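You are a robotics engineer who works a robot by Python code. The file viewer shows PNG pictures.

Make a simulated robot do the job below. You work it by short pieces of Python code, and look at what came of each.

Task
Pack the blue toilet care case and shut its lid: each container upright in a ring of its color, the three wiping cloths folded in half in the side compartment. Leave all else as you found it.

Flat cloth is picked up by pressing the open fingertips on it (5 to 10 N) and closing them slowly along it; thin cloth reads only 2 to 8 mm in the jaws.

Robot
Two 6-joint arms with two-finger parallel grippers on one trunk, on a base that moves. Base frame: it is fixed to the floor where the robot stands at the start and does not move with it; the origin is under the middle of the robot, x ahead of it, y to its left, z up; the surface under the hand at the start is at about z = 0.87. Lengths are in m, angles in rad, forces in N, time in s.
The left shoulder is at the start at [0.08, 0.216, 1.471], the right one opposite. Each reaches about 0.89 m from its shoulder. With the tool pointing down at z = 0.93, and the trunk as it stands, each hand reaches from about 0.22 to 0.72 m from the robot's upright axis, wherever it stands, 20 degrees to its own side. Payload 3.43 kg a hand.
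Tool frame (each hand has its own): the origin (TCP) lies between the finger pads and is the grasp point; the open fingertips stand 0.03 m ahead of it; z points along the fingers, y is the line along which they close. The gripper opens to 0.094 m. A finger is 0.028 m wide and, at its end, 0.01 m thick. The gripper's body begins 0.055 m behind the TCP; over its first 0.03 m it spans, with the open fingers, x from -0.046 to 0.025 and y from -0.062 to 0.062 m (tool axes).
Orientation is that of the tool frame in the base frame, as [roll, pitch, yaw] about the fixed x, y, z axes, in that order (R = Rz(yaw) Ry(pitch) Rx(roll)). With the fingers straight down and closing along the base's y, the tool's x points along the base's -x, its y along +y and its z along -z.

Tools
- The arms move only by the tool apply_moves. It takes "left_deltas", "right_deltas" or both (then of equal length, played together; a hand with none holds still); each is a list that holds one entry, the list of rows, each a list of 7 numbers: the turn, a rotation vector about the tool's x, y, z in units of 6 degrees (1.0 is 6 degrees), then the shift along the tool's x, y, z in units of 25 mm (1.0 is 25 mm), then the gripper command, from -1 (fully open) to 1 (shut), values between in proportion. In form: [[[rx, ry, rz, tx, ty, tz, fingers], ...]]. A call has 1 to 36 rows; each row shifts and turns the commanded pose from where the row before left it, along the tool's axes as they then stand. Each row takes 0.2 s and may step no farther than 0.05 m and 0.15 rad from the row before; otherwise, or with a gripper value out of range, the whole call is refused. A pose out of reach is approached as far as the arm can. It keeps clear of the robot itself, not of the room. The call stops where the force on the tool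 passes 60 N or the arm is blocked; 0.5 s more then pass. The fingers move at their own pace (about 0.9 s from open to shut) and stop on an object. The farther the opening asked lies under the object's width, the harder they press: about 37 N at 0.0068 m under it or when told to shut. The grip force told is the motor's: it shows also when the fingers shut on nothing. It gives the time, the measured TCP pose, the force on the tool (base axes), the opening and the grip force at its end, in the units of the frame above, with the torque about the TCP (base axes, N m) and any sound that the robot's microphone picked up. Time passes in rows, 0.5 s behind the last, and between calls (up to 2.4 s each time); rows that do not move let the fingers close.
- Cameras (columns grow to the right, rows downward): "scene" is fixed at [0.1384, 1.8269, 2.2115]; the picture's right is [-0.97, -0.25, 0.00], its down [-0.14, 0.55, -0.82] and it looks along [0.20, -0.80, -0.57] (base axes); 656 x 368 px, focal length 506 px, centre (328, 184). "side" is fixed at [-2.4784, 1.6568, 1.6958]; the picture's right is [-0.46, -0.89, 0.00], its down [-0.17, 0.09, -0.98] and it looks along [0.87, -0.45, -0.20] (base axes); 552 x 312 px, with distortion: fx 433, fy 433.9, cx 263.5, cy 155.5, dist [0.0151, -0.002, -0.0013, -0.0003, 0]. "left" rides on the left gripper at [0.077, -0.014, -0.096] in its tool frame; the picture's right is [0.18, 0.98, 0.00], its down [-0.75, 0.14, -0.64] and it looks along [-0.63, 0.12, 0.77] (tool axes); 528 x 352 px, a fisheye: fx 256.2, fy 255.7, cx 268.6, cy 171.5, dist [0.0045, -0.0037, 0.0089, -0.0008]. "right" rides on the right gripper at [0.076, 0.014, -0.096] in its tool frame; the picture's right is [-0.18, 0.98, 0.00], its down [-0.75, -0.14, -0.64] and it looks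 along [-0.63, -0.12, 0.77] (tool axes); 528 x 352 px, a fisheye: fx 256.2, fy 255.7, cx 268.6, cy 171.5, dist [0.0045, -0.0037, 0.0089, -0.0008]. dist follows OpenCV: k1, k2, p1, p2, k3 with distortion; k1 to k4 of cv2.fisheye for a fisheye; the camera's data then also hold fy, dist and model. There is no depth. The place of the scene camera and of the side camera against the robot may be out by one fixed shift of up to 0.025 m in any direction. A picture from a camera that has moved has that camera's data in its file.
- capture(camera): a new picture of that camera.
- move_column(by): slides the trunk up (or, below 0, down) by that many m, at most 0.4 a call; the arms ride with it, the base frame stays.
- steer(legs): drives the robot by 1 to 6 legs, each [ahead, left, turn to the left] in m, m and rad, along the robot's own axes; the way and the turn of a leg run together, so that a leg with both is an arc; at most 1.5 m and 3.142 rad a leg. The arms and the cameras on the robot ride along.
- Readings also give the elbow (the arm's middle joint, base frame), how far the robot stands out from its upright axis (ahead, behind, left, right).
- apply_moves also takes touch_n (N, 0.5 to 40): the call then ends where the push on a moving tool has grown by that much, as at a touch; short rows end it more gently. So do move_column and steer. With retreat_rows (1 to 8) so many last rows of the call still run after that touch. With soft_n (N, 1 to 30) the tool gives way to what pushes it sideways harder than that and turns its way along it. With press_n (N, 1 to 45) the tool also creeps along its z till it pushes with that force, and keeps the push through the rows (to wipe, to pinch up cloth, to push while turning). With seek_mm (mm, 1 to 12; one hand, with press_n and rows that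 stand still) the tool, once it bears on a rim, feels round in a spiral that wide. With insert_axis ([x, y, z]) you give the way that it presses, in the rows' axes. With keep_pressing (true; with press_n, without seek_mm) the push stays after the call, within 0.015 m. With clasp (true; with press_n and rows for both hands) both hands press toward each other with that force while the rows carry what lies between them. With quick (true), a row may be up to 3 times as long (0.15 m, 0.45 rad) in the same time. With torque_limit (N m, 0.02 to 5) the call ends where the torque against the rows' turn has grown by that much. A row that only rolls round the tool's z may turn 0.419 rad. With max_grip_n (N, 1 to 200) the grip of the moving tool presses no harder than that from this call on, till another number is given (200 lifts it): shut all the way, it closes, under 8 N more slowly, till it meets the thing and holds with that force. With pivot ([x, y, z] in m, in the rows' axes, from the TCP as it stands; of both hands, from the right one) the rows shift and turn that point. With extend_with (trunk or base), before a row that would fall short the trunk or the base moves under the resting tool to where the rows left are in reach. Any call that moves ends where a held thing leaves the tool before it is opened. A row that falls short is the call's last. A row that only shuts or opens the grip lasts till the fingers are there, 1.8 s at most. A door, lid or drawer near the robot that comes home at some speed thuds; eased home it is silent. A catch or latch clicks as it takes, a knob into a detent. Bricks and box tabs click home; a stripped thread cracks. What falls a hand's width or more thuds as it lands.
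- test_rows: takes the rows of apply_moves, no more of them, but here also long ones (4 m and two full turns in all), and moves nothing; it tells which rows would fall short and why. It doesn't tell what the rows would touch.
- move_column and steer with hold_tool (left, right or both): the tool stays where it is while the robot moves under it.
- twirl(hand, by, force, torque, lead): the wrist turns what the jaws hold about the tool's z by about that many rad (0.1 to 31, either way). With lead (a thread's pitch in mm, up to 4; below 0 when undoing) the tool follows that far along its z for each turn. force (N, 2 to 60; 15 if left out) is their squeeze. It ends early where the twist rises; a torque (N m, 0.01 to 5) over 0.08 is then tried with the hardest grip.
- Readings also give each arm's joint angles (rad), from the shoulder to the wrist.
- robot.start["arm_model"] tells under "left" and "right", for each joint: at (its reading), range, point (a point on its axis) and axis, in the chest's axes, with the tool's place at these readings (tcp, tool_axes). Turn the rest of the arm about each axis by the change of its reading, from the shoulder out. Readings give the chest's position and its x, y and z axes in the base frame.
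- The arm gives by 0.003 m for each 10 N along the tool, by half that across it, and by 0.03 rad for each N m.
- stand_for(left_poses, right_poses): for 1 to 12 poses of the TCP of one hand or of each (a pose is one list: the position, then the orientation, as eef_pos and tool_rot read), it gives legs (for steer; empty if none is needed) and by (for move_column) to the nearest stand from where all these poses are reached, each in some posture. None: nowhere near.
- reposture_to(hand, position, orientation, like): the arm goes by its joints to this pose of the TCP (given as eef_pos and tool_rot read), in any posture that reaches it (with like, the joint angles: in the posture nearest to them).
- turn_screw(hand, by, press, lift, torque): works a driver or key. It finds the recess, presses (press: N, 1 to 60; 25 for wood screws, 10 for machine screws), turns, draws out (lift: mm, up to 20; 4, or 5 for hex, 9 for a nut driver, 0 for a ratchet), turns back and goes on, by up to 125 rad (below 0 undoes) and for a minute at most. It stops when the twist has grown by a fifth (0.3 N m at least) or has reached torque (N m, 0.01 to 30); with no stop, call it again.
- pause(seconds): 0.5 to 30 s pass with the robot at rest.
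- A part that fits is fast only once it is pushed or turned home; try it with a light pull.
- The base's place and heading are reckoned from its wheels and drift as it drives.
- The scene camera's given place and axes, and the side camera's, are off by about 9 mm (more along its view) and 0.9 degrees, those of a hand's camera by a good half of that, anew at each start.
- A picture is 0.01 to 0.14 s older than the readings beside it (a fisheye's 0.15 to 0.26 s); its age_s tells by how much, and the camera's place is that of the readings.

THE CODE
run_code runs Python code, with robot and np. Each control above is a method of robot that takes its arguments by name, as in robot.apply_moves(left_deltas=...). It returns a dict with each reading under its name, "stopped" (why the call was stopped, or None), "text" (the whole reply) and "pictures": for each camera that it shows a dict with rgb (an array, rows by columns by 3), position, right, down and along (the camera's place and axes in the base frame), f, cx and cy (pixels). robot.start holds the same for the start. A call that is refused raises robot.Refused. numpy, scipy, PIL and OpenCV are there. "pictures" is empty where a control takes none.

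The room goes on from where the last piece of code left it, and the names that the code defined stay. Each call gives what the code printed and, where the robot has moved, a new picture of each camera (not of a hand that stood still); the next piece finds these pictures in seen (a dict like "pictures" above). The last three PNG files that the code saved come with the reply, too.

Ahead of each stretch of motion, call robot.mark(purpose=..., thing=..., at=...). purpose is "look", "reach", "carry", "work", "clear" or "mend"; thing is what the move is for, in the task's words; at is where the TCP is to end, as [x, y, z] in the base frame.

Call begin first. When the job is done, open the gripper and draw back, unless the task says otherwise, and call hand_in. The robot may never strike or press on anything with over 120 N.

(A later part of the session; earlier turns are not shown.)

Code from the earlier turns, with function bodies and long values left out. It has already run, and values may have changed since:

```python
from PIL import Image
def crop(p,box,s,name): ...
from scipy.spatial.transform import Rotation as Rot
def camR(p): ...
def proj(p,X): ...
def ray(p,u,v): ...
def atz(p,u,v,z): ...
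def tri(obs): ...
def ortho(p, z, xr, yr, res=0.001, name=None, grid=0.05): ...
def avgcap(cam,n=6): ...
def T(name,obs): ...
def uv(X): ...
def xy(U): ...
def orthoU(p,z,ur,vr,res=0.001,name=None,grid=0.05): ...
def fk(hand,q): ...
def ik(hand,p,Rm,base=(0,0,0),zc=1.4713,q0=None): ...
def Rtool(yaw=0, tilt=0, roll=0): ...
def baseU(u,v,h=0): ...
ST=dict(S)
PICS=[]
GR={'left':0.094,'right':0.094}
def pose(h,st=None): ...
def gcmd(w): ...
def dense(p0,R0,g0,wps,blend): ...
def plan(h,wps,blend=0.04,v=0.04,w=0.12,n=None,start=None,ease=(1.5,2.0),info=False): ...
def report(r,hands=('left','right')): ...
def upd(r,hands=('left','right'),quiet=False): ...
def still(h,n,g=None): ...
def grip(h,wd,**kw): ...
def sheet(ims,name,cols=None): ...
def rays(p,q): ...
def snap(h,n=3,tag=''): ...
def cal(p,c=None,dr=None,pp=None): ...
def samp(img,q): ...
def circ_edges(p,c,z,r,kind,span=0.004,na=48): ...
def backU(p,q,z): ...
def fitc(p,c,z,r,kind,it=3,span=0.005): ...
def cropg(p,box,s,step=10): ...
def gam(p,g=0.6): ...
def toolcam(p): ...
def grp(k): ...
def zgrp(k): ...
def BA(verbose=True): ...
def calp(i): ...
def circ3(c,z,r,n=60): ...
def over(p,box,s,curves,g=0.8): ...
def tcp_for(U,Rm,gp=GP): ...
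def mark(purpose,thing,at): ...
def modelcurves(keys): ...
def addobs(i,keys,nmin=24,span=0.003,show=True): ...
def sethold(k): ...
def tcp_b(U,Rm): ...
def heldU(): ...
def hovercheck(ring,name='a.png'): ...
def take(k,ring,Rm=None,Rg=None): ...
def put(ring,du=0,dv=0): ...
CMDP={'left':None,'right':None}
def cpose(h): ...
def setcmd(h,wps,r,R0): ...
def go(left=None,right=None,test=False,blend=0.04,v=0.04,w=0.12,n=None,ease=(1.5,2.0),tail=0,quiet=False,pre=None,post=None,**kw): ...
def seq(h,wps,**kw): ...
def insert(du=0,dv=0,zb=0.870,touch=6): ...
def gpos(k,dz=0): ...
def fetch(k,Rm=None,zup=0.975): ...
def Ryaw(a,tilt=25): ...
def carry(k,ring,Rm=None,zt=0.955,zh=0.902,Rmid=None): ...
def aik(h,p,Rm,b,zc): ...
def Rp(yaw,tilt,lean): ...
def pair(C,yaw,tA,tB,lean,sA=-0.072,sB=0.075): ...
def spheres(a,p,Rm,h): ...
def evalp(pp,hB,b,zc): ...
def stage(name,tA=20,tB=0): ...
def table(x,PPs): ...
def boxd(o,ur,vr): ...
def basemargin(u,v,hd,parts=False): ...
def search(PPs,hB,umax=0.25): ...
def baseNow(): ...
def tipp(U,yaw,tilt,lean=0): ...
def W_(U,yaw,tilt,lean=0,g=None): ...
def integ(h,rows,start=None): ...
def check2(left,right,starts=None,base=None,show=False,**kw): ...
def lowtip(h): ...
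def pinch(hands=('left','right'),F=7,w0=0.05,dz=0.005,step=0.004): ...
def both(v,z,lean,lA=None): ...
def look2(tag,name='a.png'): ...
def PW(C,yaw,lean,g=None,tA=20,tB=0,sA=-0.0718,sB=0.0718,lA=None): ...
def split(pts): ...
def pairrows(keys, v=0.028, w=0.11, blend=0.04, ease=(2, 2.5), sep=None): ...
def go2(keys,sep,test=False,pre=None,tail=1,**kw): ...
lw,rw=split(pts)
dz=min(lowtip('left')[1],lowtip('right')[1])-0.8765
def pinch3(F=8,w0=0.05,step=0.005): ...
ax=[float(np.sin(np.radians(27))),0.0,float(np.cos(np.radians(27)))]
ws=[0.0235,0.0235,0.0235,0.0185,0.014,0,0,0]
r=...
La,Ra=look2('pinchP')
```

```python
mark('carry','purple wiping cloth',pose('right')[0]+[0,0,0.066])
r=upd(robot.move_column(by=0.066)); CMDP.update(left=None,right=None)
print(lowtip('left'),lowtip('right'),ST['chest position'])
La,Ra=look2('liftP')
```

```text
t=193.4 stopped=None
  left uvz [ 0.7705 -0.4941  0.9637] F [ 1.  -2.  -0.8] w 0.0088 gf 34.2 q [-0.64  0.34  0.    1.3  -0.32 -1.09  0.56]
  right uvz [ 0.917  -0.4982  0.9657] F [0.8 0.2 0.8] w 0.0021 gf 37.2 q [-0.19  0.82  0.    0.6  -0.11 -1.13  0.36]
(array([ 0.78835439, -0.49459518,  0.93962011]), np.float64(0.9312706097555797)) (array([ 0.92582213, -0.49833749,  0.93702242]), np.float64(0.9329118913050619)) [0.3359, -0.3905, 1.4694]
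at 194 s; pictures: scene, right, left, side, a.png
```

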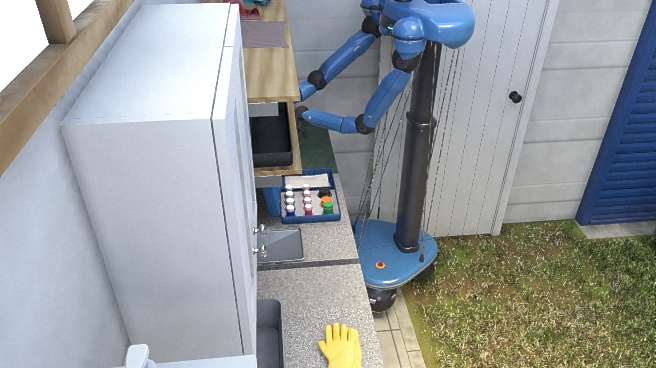

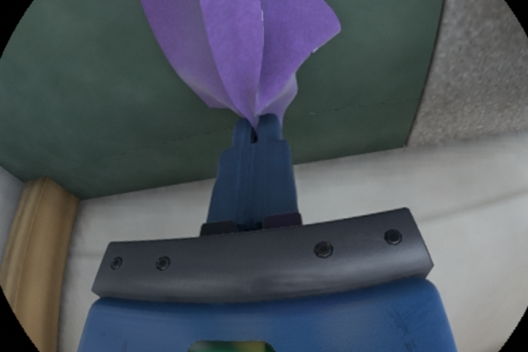

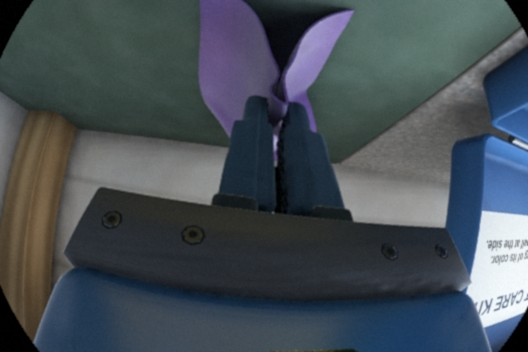

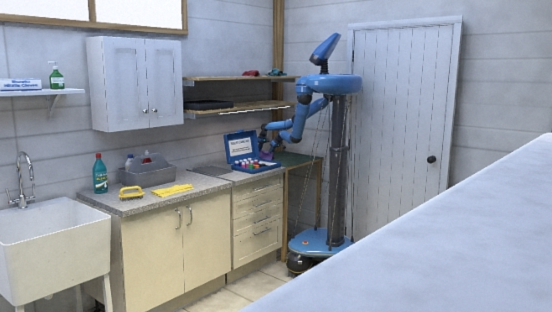

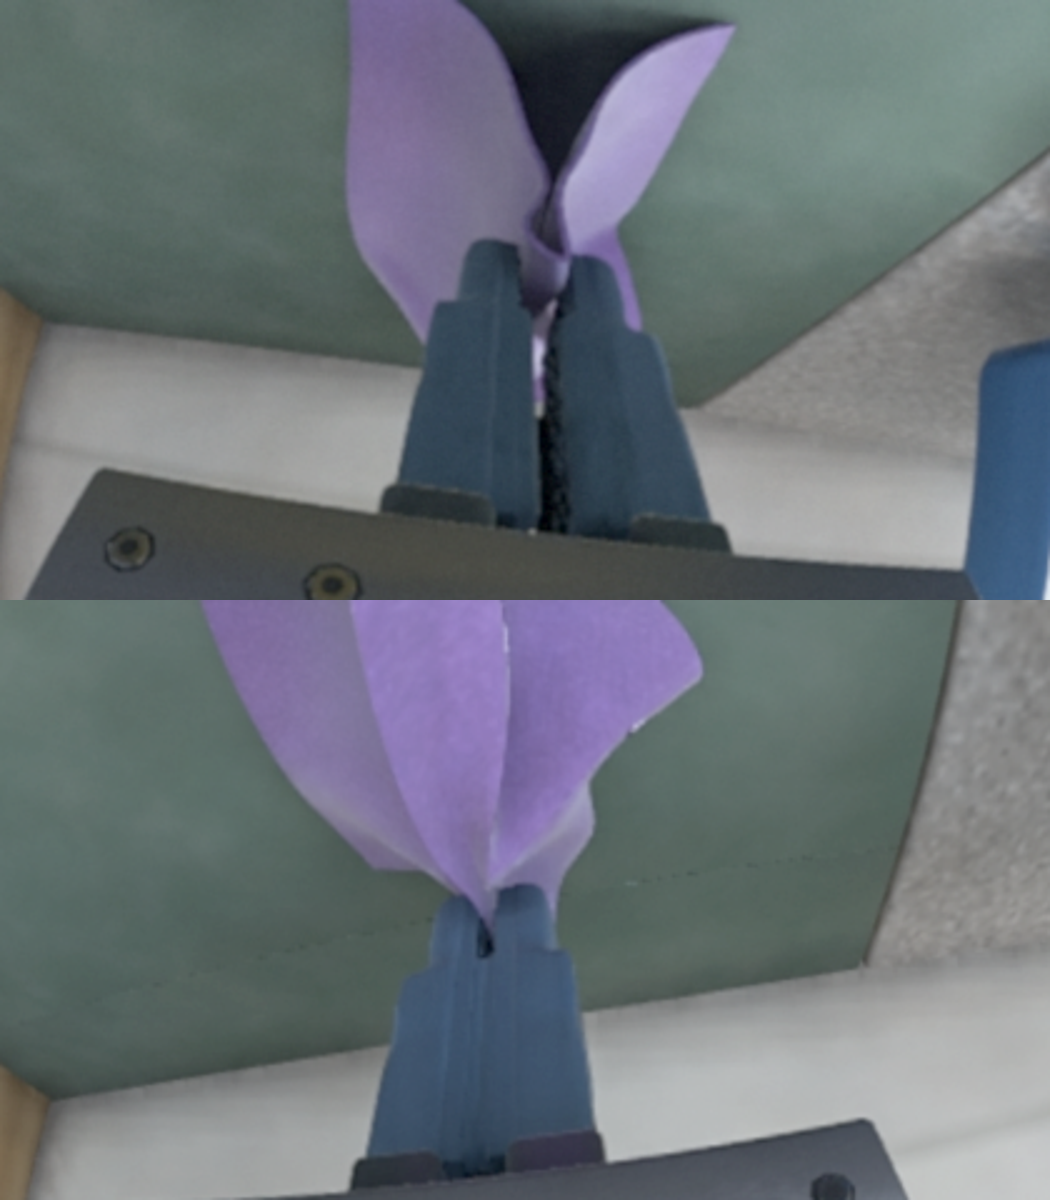

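```python
SEP=0.138
q0=(0.857,-0.4965,0.932,-1.5,0,0,37.3,17); q1=(0.84,-0.4965,0.985,-1.5,-3,6,37,16); q2=(0.72,-0.47,1.015,0,3,14,37,17); q3=(0.66,-0.42,1.028,0,8,18,37,17)
mark('carry','purple wiping cloth',both(-0.294,0.895,25)[1][0])
go2([q0,q1,q2,q3],SEP,blend=0.04,test=True,v=0.025)
go2([q0,q1,q2,q3],SEP,blend=0.04,v=0.025)
La,Ra=look2('hangP')
sc=avgcap('scene',4); sd=avgcap('side',4)
sheet([Image.fromarray(sc['rgb']).crop((270,100,360,200)).resize((720,800),Image.BICUBIC),Image.fromarray(sd['rgb']).crop((240,110,310,180)).resize((770,770),Image.BICUBIC)],'c.png')
```

```text
13 rows, margins [3.  1.9 2.7 4.8 0.  3.7 2.3 5.6 0.7]
every row is in reach
13 rows, margins [3.  1.9 2.7 4.8 0.  3.7 2.3 5.6 0.7]
t=196.6 stopped=None
  left uvz [ 0.5726 -0.424   1.0599] F [ 1.5 -2.8 -0.9] w 0.0087 gf 34.5 q [-0.85 -0.13  0.    2.19 -0.5  -1.61  0.53]
  right uvz [ 0.7205 -0.428   1.0594] F [ 0.3 -1.7  1.3] w 0.0021 gf 37.4 q [-0.36  0.24  0.    1.83  0.12 -1.66  0.57]
  | left joints allow a turn about the tool's z of: [3.491, -1.047]
  | right joints allow a turn about the tool's z of: [2.443, -3.491]
  err left [-0.3 -0.7 -0.3]
  err right [0.2 0.8 0. ]
at 197 s; pictures: scene, right, left, side, a.png, c.png
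```

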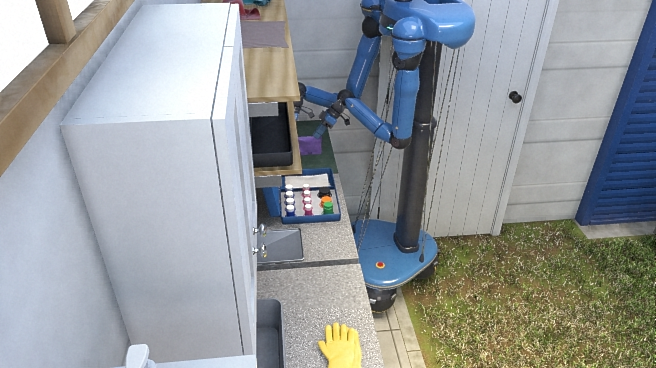

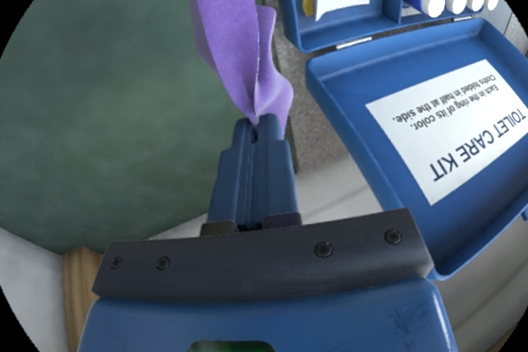

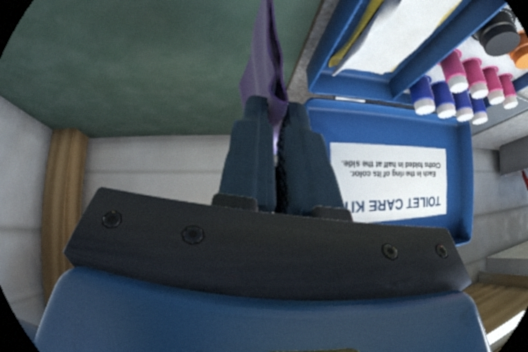

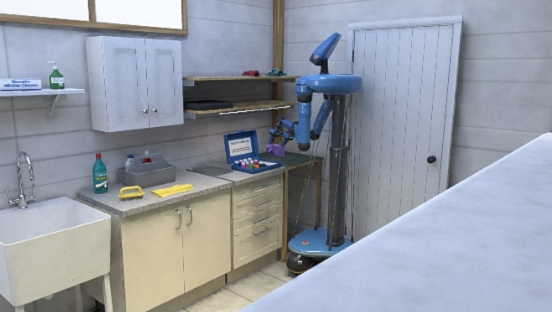

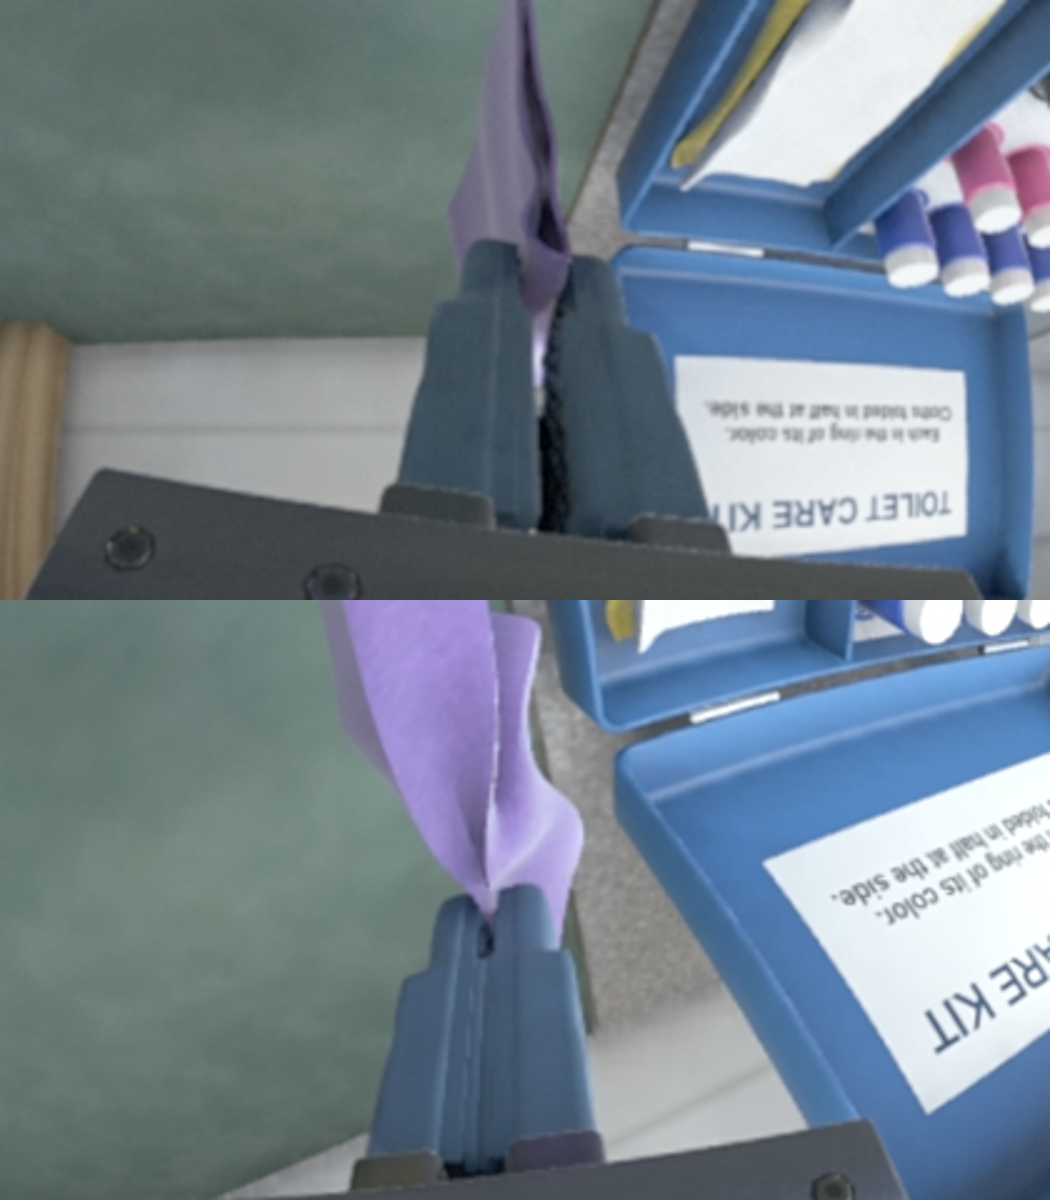

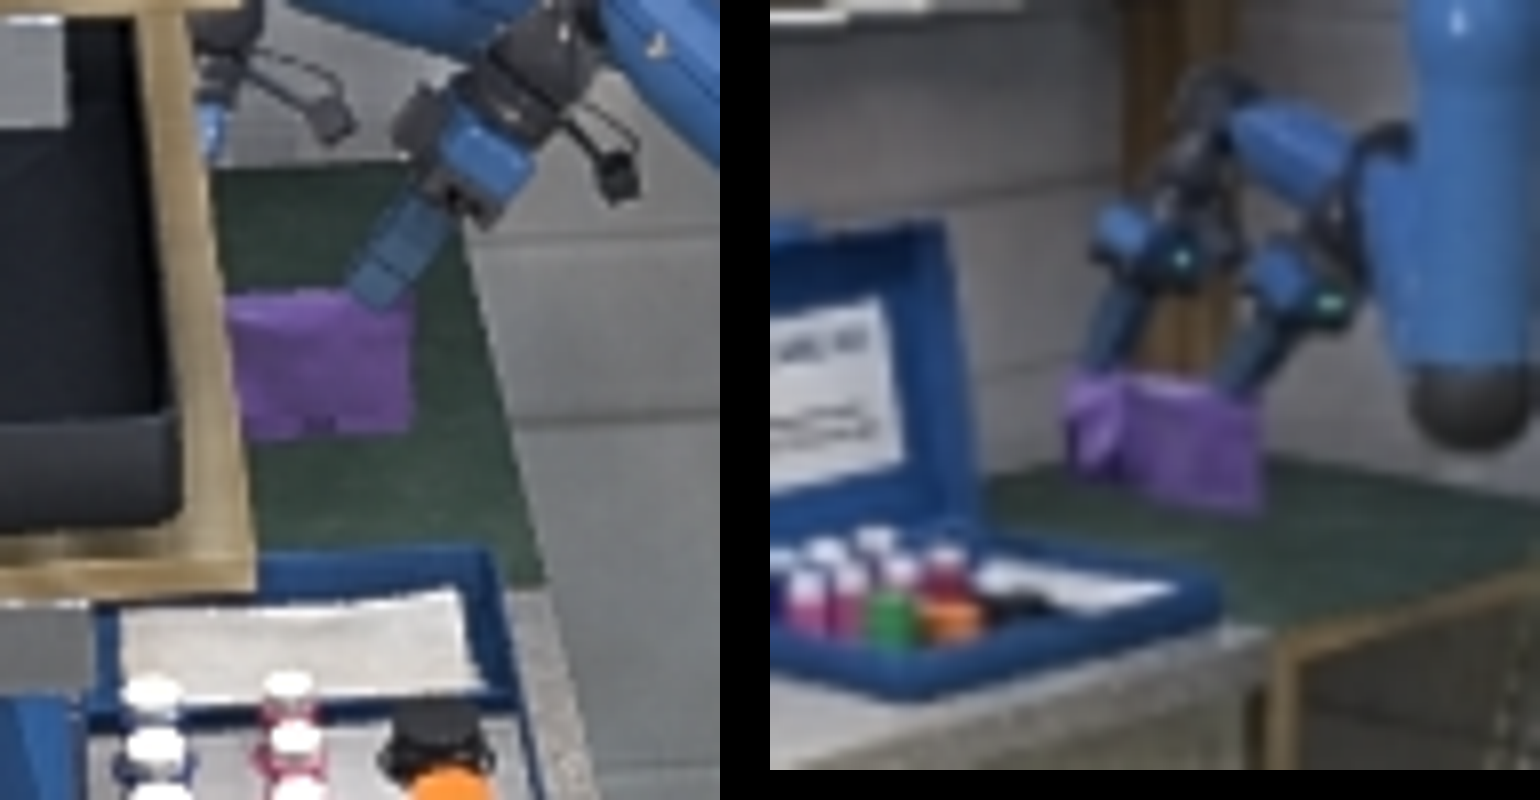

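```python
print('white ridge far corner',np.round(uv(tri([(cal(Ra),316,21),(cal(La),333.6,75.6)])[0]),3),'yellow',np.round(uv(tri([(cal(Ra),60+620/2.5,38/2.5),(cal(La),60+678/2.5,166/2.5)])[0]),3))
q4=(0.643,-0.32,1.025,0,15,20,37,17); q5=(0.6415,-0.218,1.02,0,20,20,37,17); q6=(0.6415,-0.217,0.975,0,20,20,37,17)
mark('carry','purple wiping cloth',both(-0.294,0.895,25)[1][0])
go2([q3,q4,q5,q6],SEP,blend=[0.04,0.025],v=0.025,ease=(2,3))
La,Ra=look2('overC3')
```

```text
white ridge far corner [ 0.741 -0.306  0.895] yellow [ 0.738 -0.308  0.882]
13 rows, margins [9.8 1.1 2.7 4.9 2.5 3.8 2.4 5.6 0.9]
t=200.1 stopped=None
  left uvz [ 0.5534 -0.2263  1.0062] F [ 2.4 -2.5  0.9] w 0.0087 gf 34.4 q [-0.26 -0.44  0.    2.23 -0.39 -1.17  0.04]
  right uvz [ 0.7015 -0.226   1.0058] F [0.4 1.1 2.2] w 0.0021 gf 36.8 q [-0.71  0.51  0.    1.24 -0.   -1.3   0.89]
  | left joints allow a turn about the tool's z of: [2.967, -2.967]
  | right joints allow a turn about the tool's z of: [2.094, -3.84]
  err left [-1.1 -1.1  0.3]
  err right [-0.2  0.8 -0.3]
at 201 s; pictures: scene, right, left, side, a.png
```

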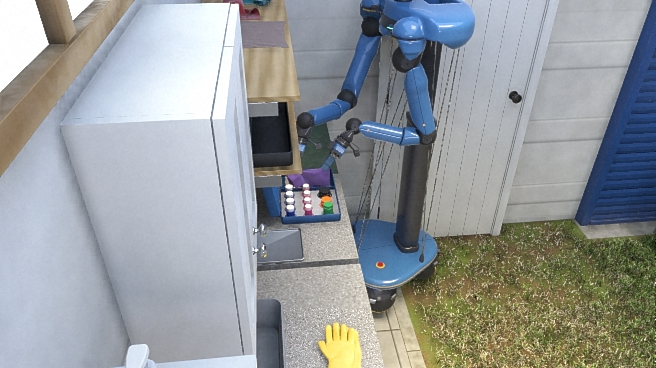

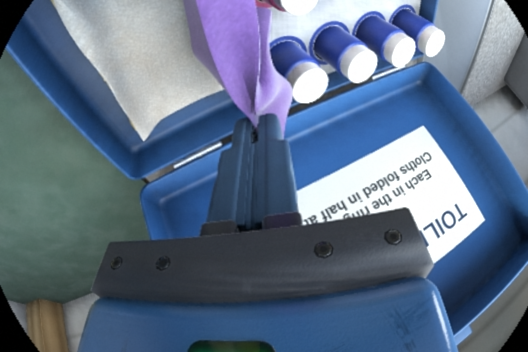

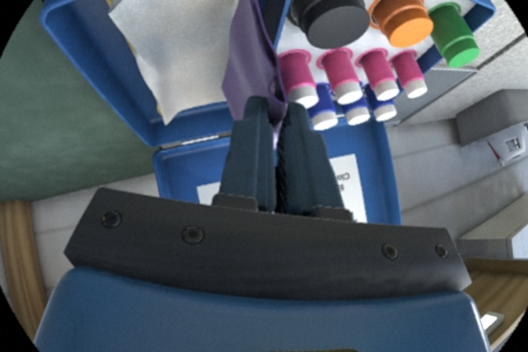

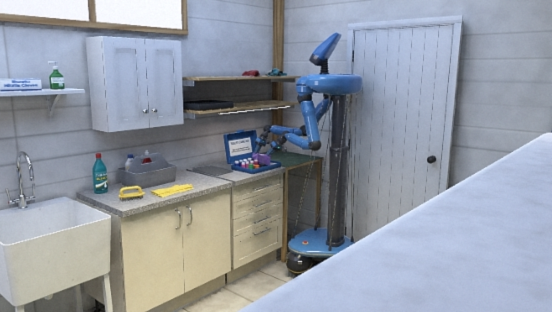

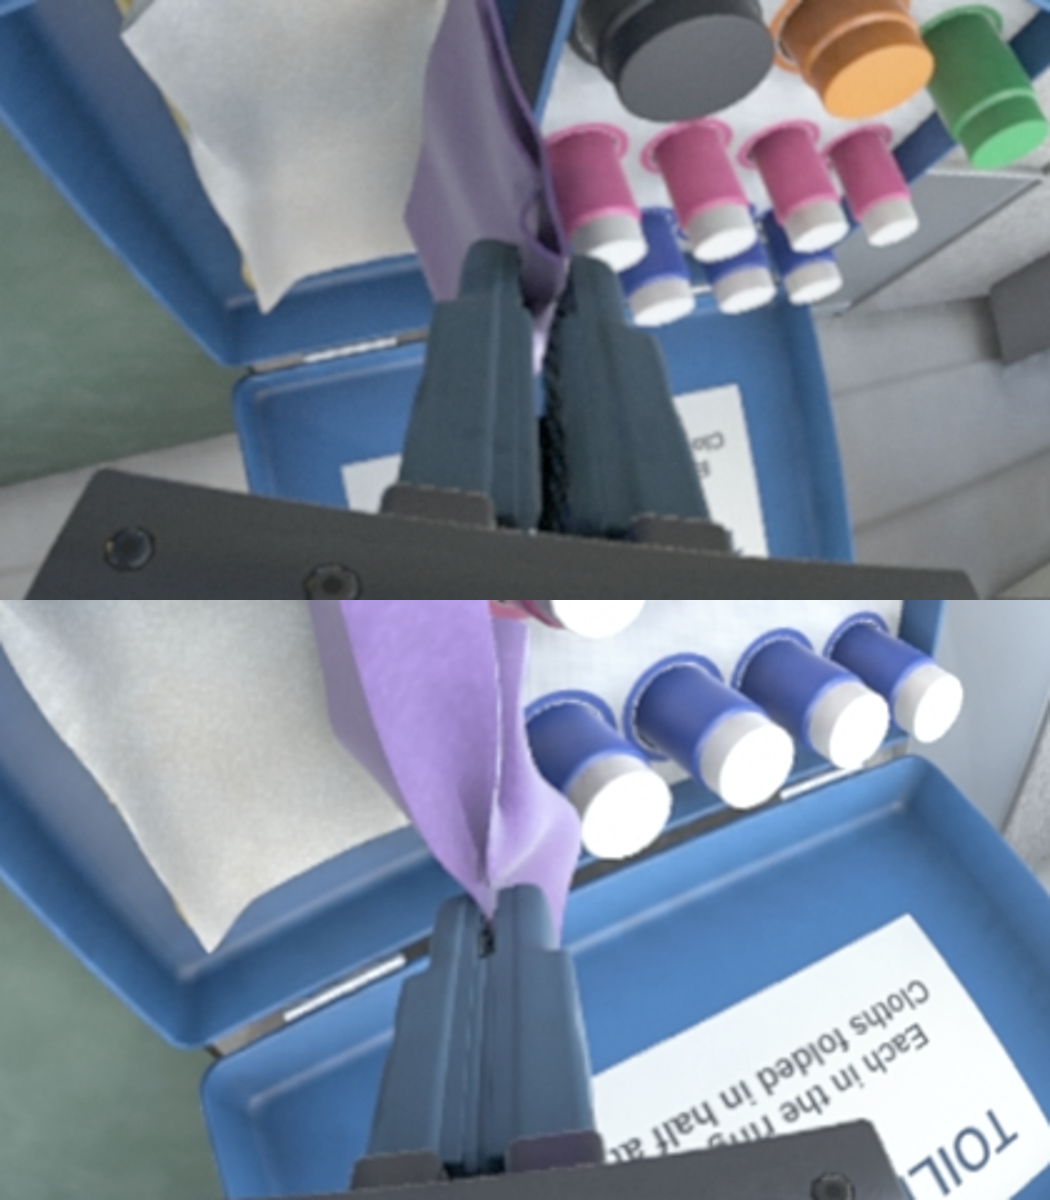

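```python
qq=[q6,(0.6415,-0.226,0.964,0,21,21,37,17),(0.6415,-0.268,0.932,0,23,23,37,17),(0.6415,-0.296,0.895,0,25,25,37,17)]
mark('carry','purple wiping cloth',both(-0.296,0.895,25)[1][0])
go2(qq,SEP,blend=0.02,v=0.012,ease=(1,2))
La,Ra=look2('laidP')
```

```text
12 rows, margins [7.1 1.8 5.4 5.2 2.5 6.3 4.8 5.8 1. ]
t=203.2 stopped=None
  left uvz [ 0.554  -0.3073  0.9255] F [-0.1  0.   2.5] w 0.0087 gf 34.6 q [-0.68 -0.34  0.    1.9  -0.7  -1.21  0.54]
  right uvz [ 0.7011 -0.308   0.9249] F [-0.5 -0.3  2.2] w 0.0021 gf 37.1 q [-0.56  0.29  0.    1.3   0.13 -1.09  0.73]
  | left joints allow a turn about the tool's z of: [3.491, -2.443]
  | right joints allow a turn about the tool's z of: [2.269, -3.665]
  err left [-0.4 -1.2  0.4]
  err right [-0.6  0.1 -0.2]
at 203 s; pictures: scene, right, left, side, a.png
```

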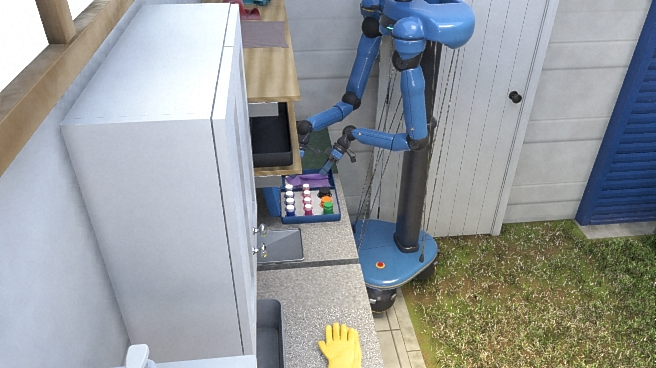

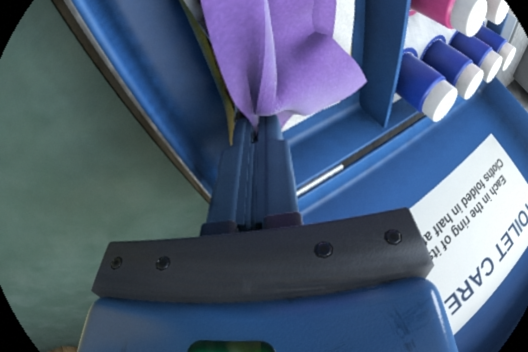

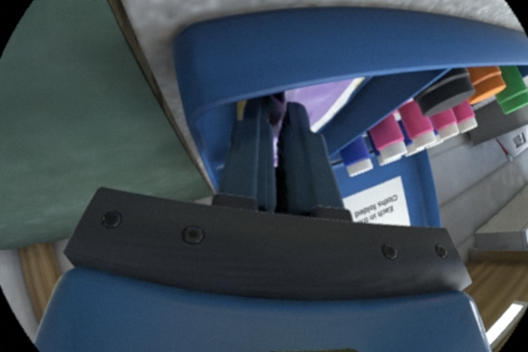

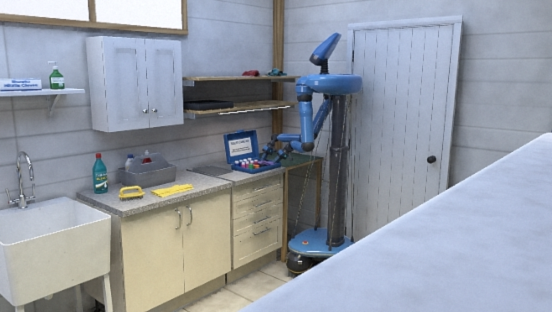

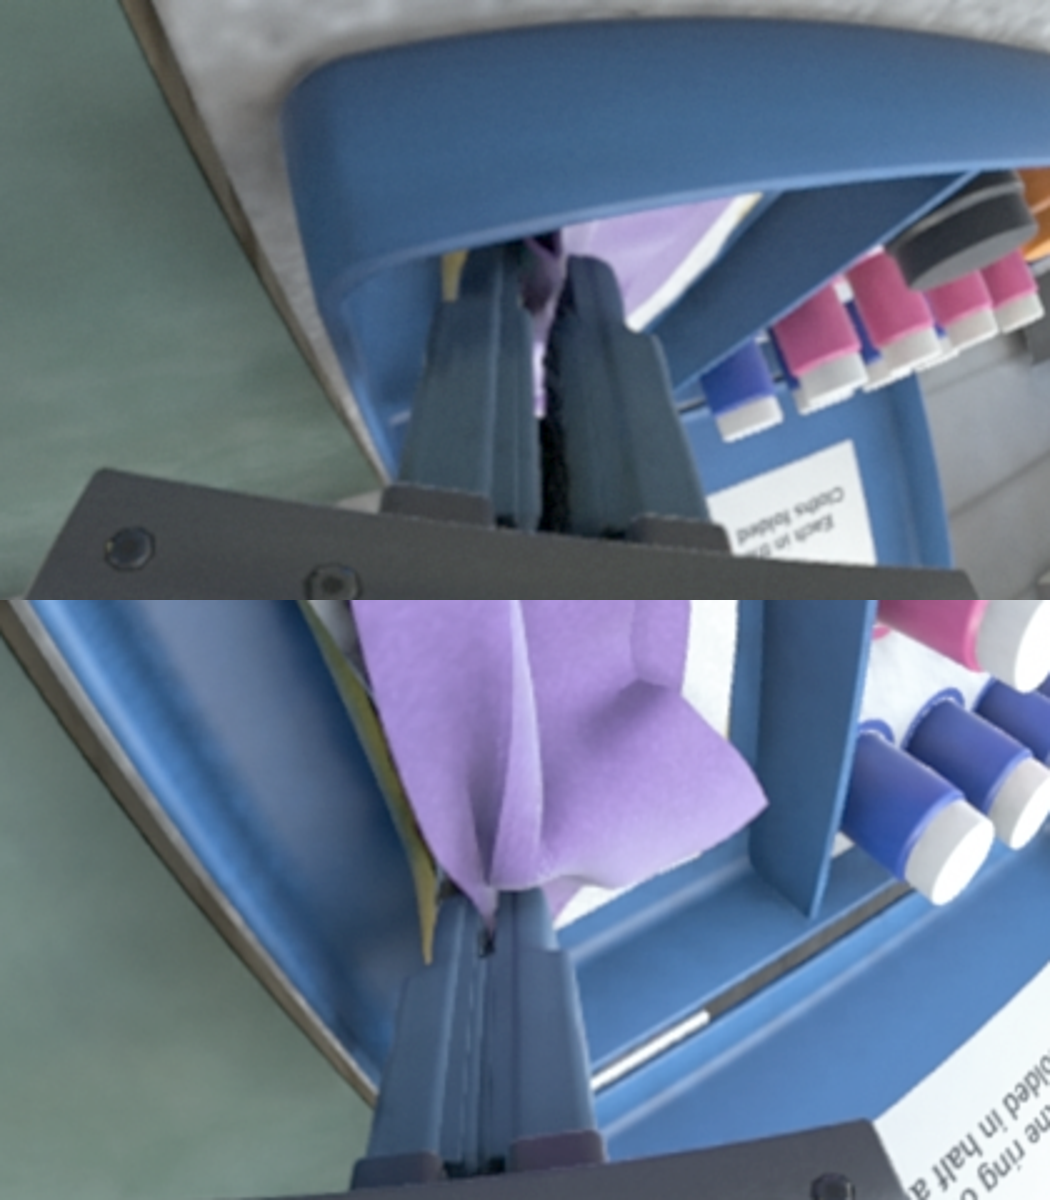

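```python
qr=[qq[-1],(0.637,-0.312,0.930,0,23,23,37,17),(0.628,-0.335,0.970,0,18,18,37,17)]
mark('clear','purple wiping cloth',both(-0.335,0.970,18)[1][0])
go2(qr,SEP,blend=0.02,v=0.018,pre=0.02,ease=(2,2))
La,Ra=look2('relP')
sheet([orthoU(cal(p),0.888,(0.50,0.79),(-0.36,-0.15),0.0005,grid=0.02) for p in(La,Ra)],'b.png')
sc=avgcap('scene',4); crop(sc,(270,155,350,230),10,'c.png')
```

```text
7 rows, margins [7.2 2.  3.9 5.2 2.9 4.7 3.7 5.6 1. ]
t=205.9 stopped=None
  left uvz [ 0.5398 -0.3437  1.0008] F [ 1.9 -1.4 -0.5] w 0.0197 gf 0.1 q [-0.78 -0.34  0.    2.16 -0.6  -1.43  0.51]
  right uvz [ 0.6881 -0.3435  1.0014] F [-0.6  0.9  0.6] w 0.0201 gf 0.0 q [-0.56  0.25  0.    1.62  0.04 -1.45  0.74]
  | left joints allow a turn about the tool's z of: [3.491, -2.443]
  | right joints allow a turn about the tool's z of: [2.269, -3.665]
  err left [-1.2 -1.3 -0.4]
  err right [-0.1  0.4  0. ]
at 206 s; pictures: scene, right, left, side, a.png, b.png, c.png
```

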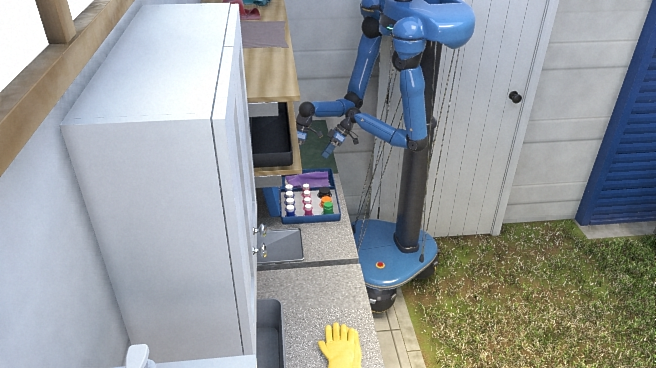

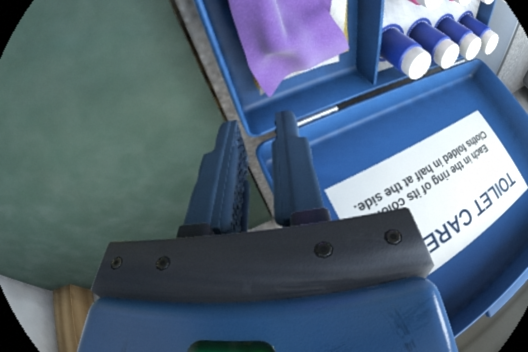

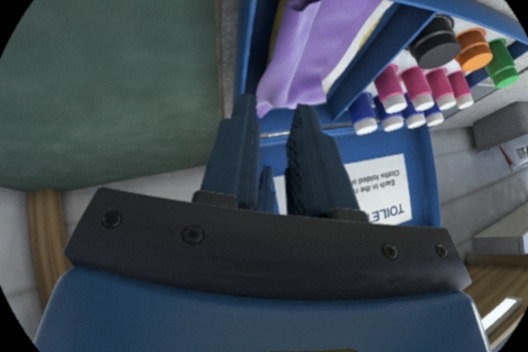

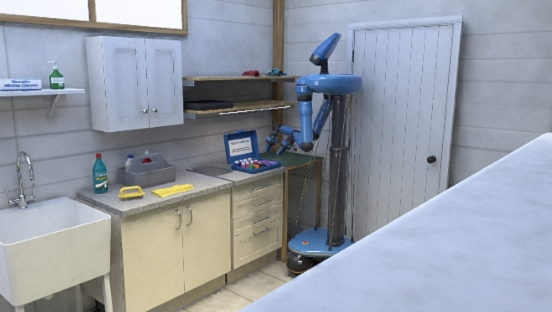

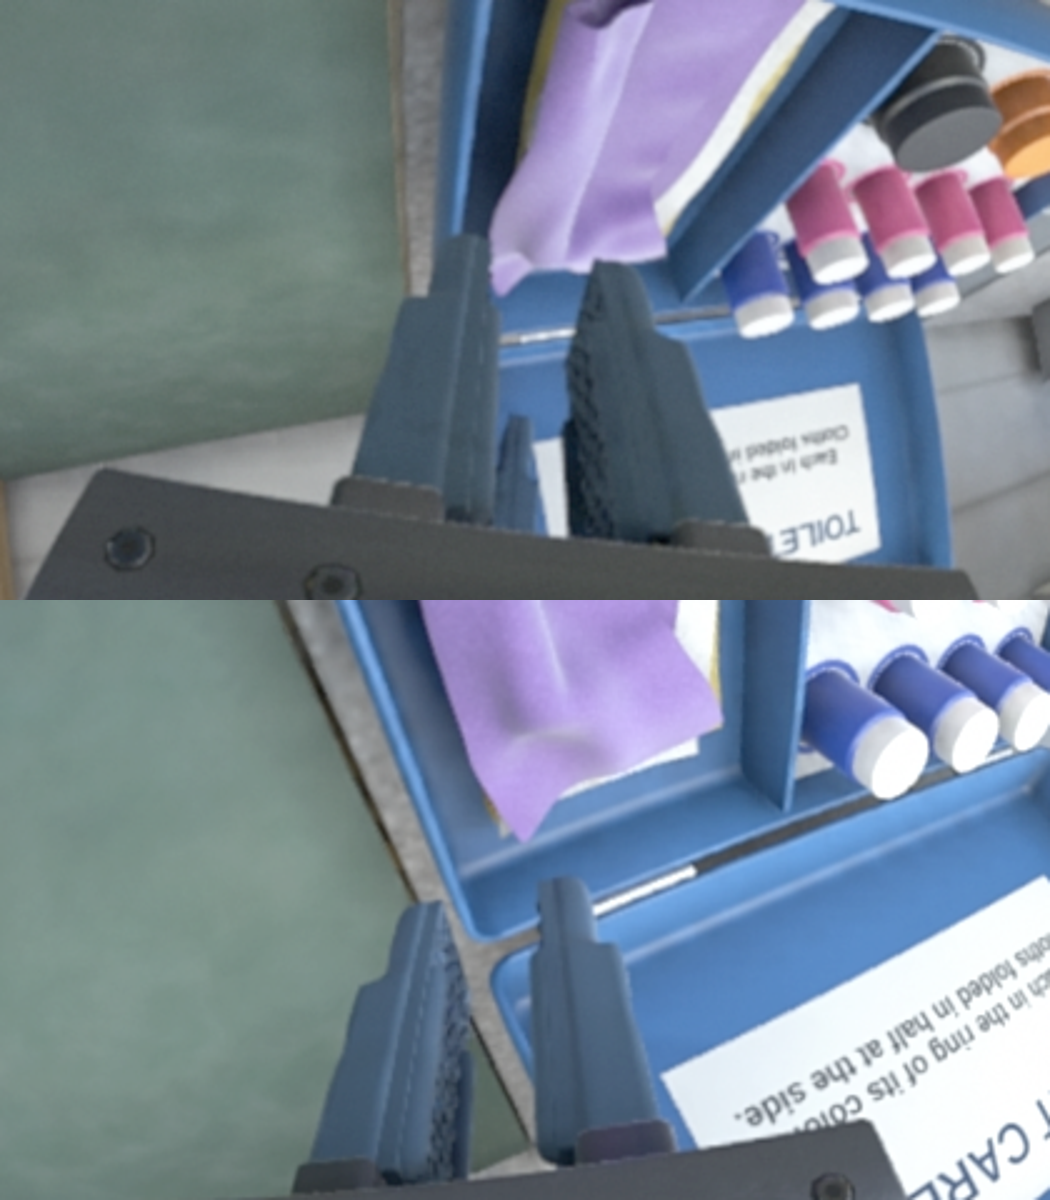

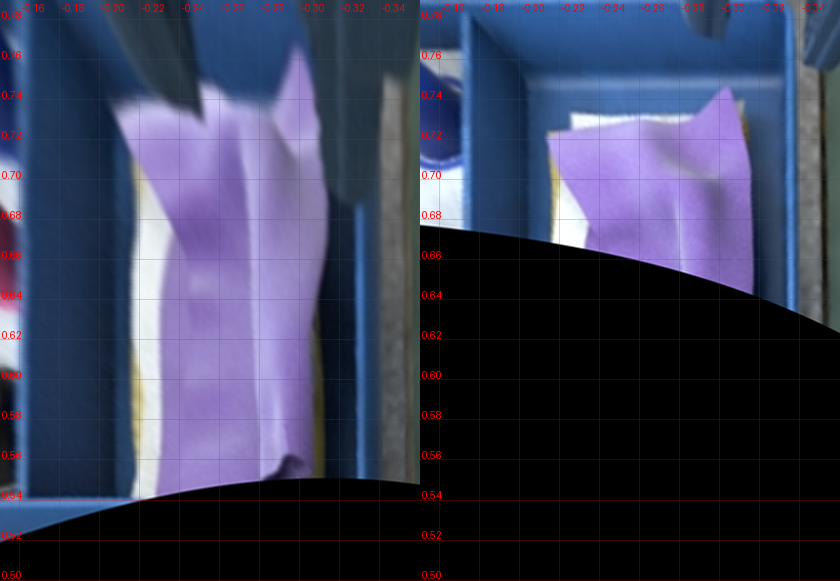

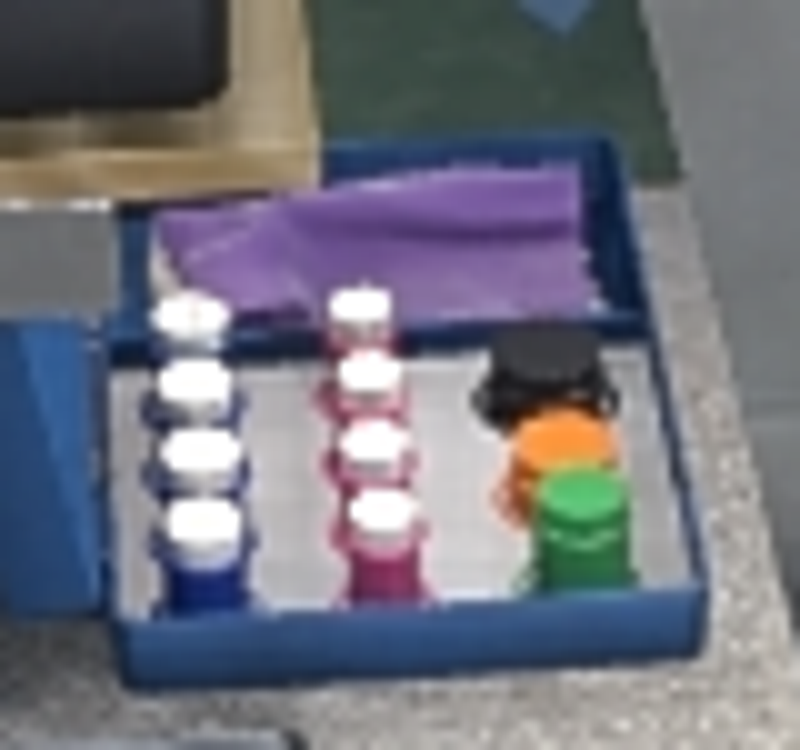

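```python
cl,cr=cal(La),cal(Ra)
for n,a,b_ in(('top far-left corner',(326,102.4),(348.8,49.6)),('far fold corner',(258.8,118.4),(269.6,96.4)),('top edge kink',(322,93),(344,36))):
    X,e=tri([(cl,*a),(cr,*b_)]); print(n,np.round(uv(X),3),e)
La=snap('left',5,'relP2'); Ra=snap('right',5,'relP2')
def enh(p,box,s):
    a=p['rgb'][box[1]:box[3],box[0]:box[2]].astype(float); lo,hi=np.percentile(a,2),np.percentile(a,99.5)
    q=dict(p); q['rgb']=np.clip((p['rgb']-lo)/(hi-lo)*255,0,255).astype(np.uint8); return cropg(q,box,s,20)
sheet([enh(La,(240,0,400,130),6),enh(Ra,(215,0,375,130),6)],'a.png',1)
```

```text
top far-left corner [ 0.717 -0.218  0.896] [array([-0.9, -0.2]), array([ 1.2, -0.3])]
far fold corner [ 0.735 -0.307  0.901] [array([ 0.3, -0. ]), array([-0.4,  0.2])]
top edge kink [ 0.705 -0.223  0.889] [array([1.6, 0.4]), array([-2.3,  0.5])]
at 206 s; pictures: a.png
```

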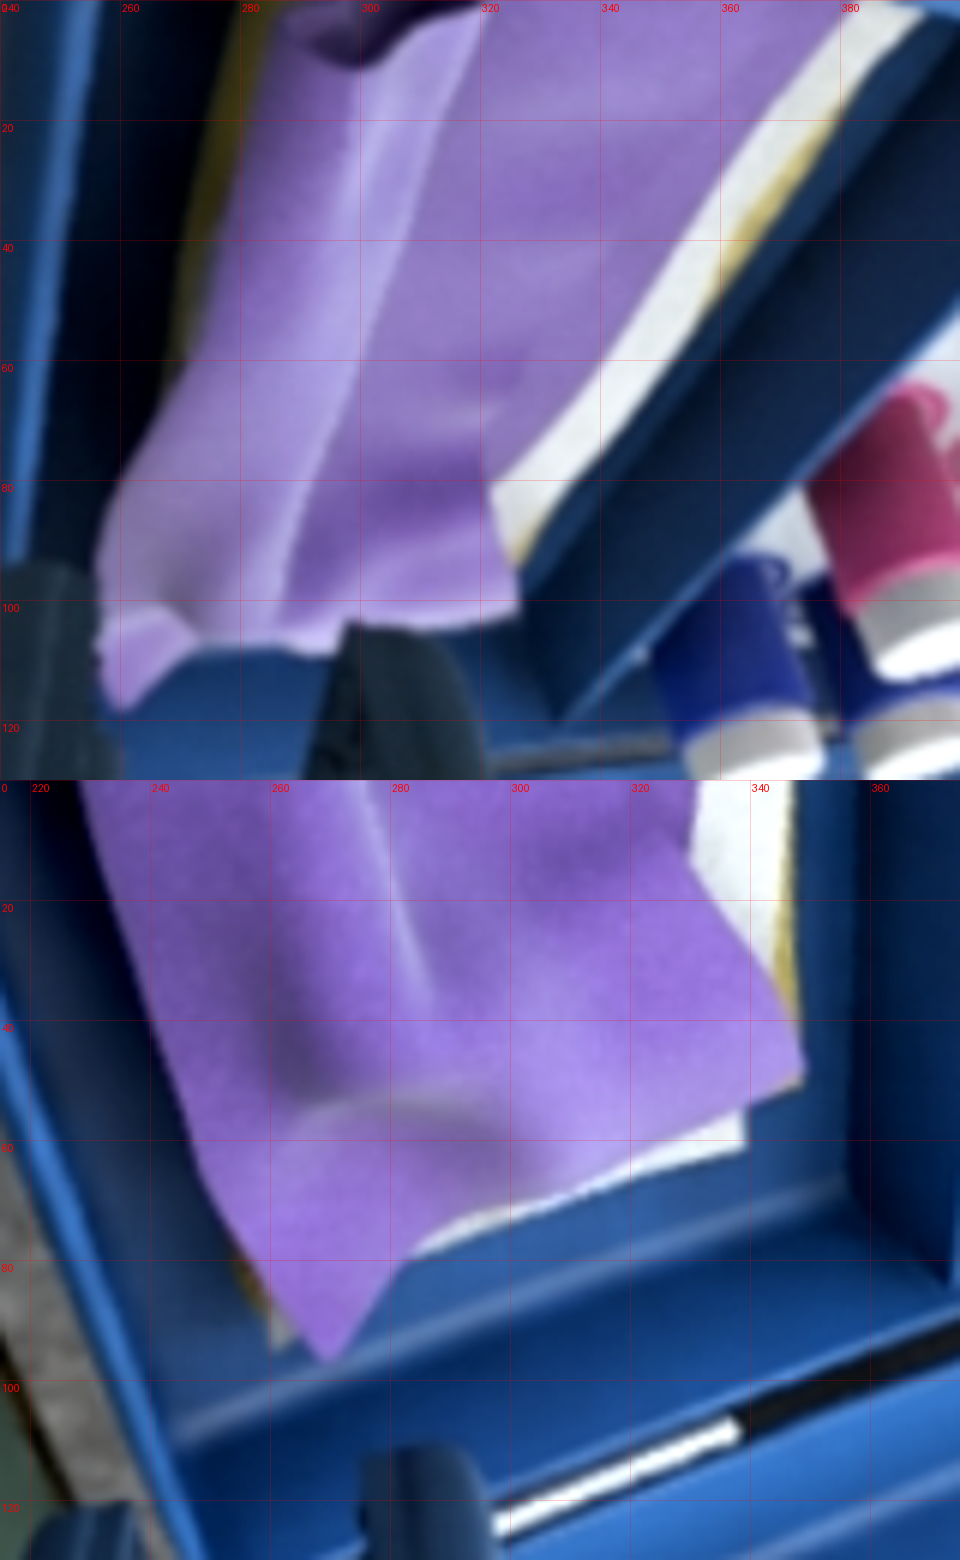

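```python
tags={(p['tag'],p['hand']):i for i,p in enumerate(PICS)}
def PI(t,h): return calp(tags[(t,h)])
V=[(PI('predrive','right'),(420,220,528,300)),(PI('lowered','right'),(420,265,528,345)),(PI('hangP','right'),(420,195,528,290)),(PI('relP2','right'),(420,265,528,345)),(PI('overC3','right'),(420,270,528,350)),(PI('lowered','left'),(0,240,108,320)),(PI('driven','right'),(420,230,528,320)),(PI('hangP','left'),(400,190,508,270))]
sheet([cropg(gam(p,0.7),bx,4.5) for p,bx in V],'a.png',3)
sd=avgcap('side',8); cropg(gam(sd,0.8),(215,122,275,182),16).save('b.png')
```

```text
at 206 s; pictures: a.png, b.png
```

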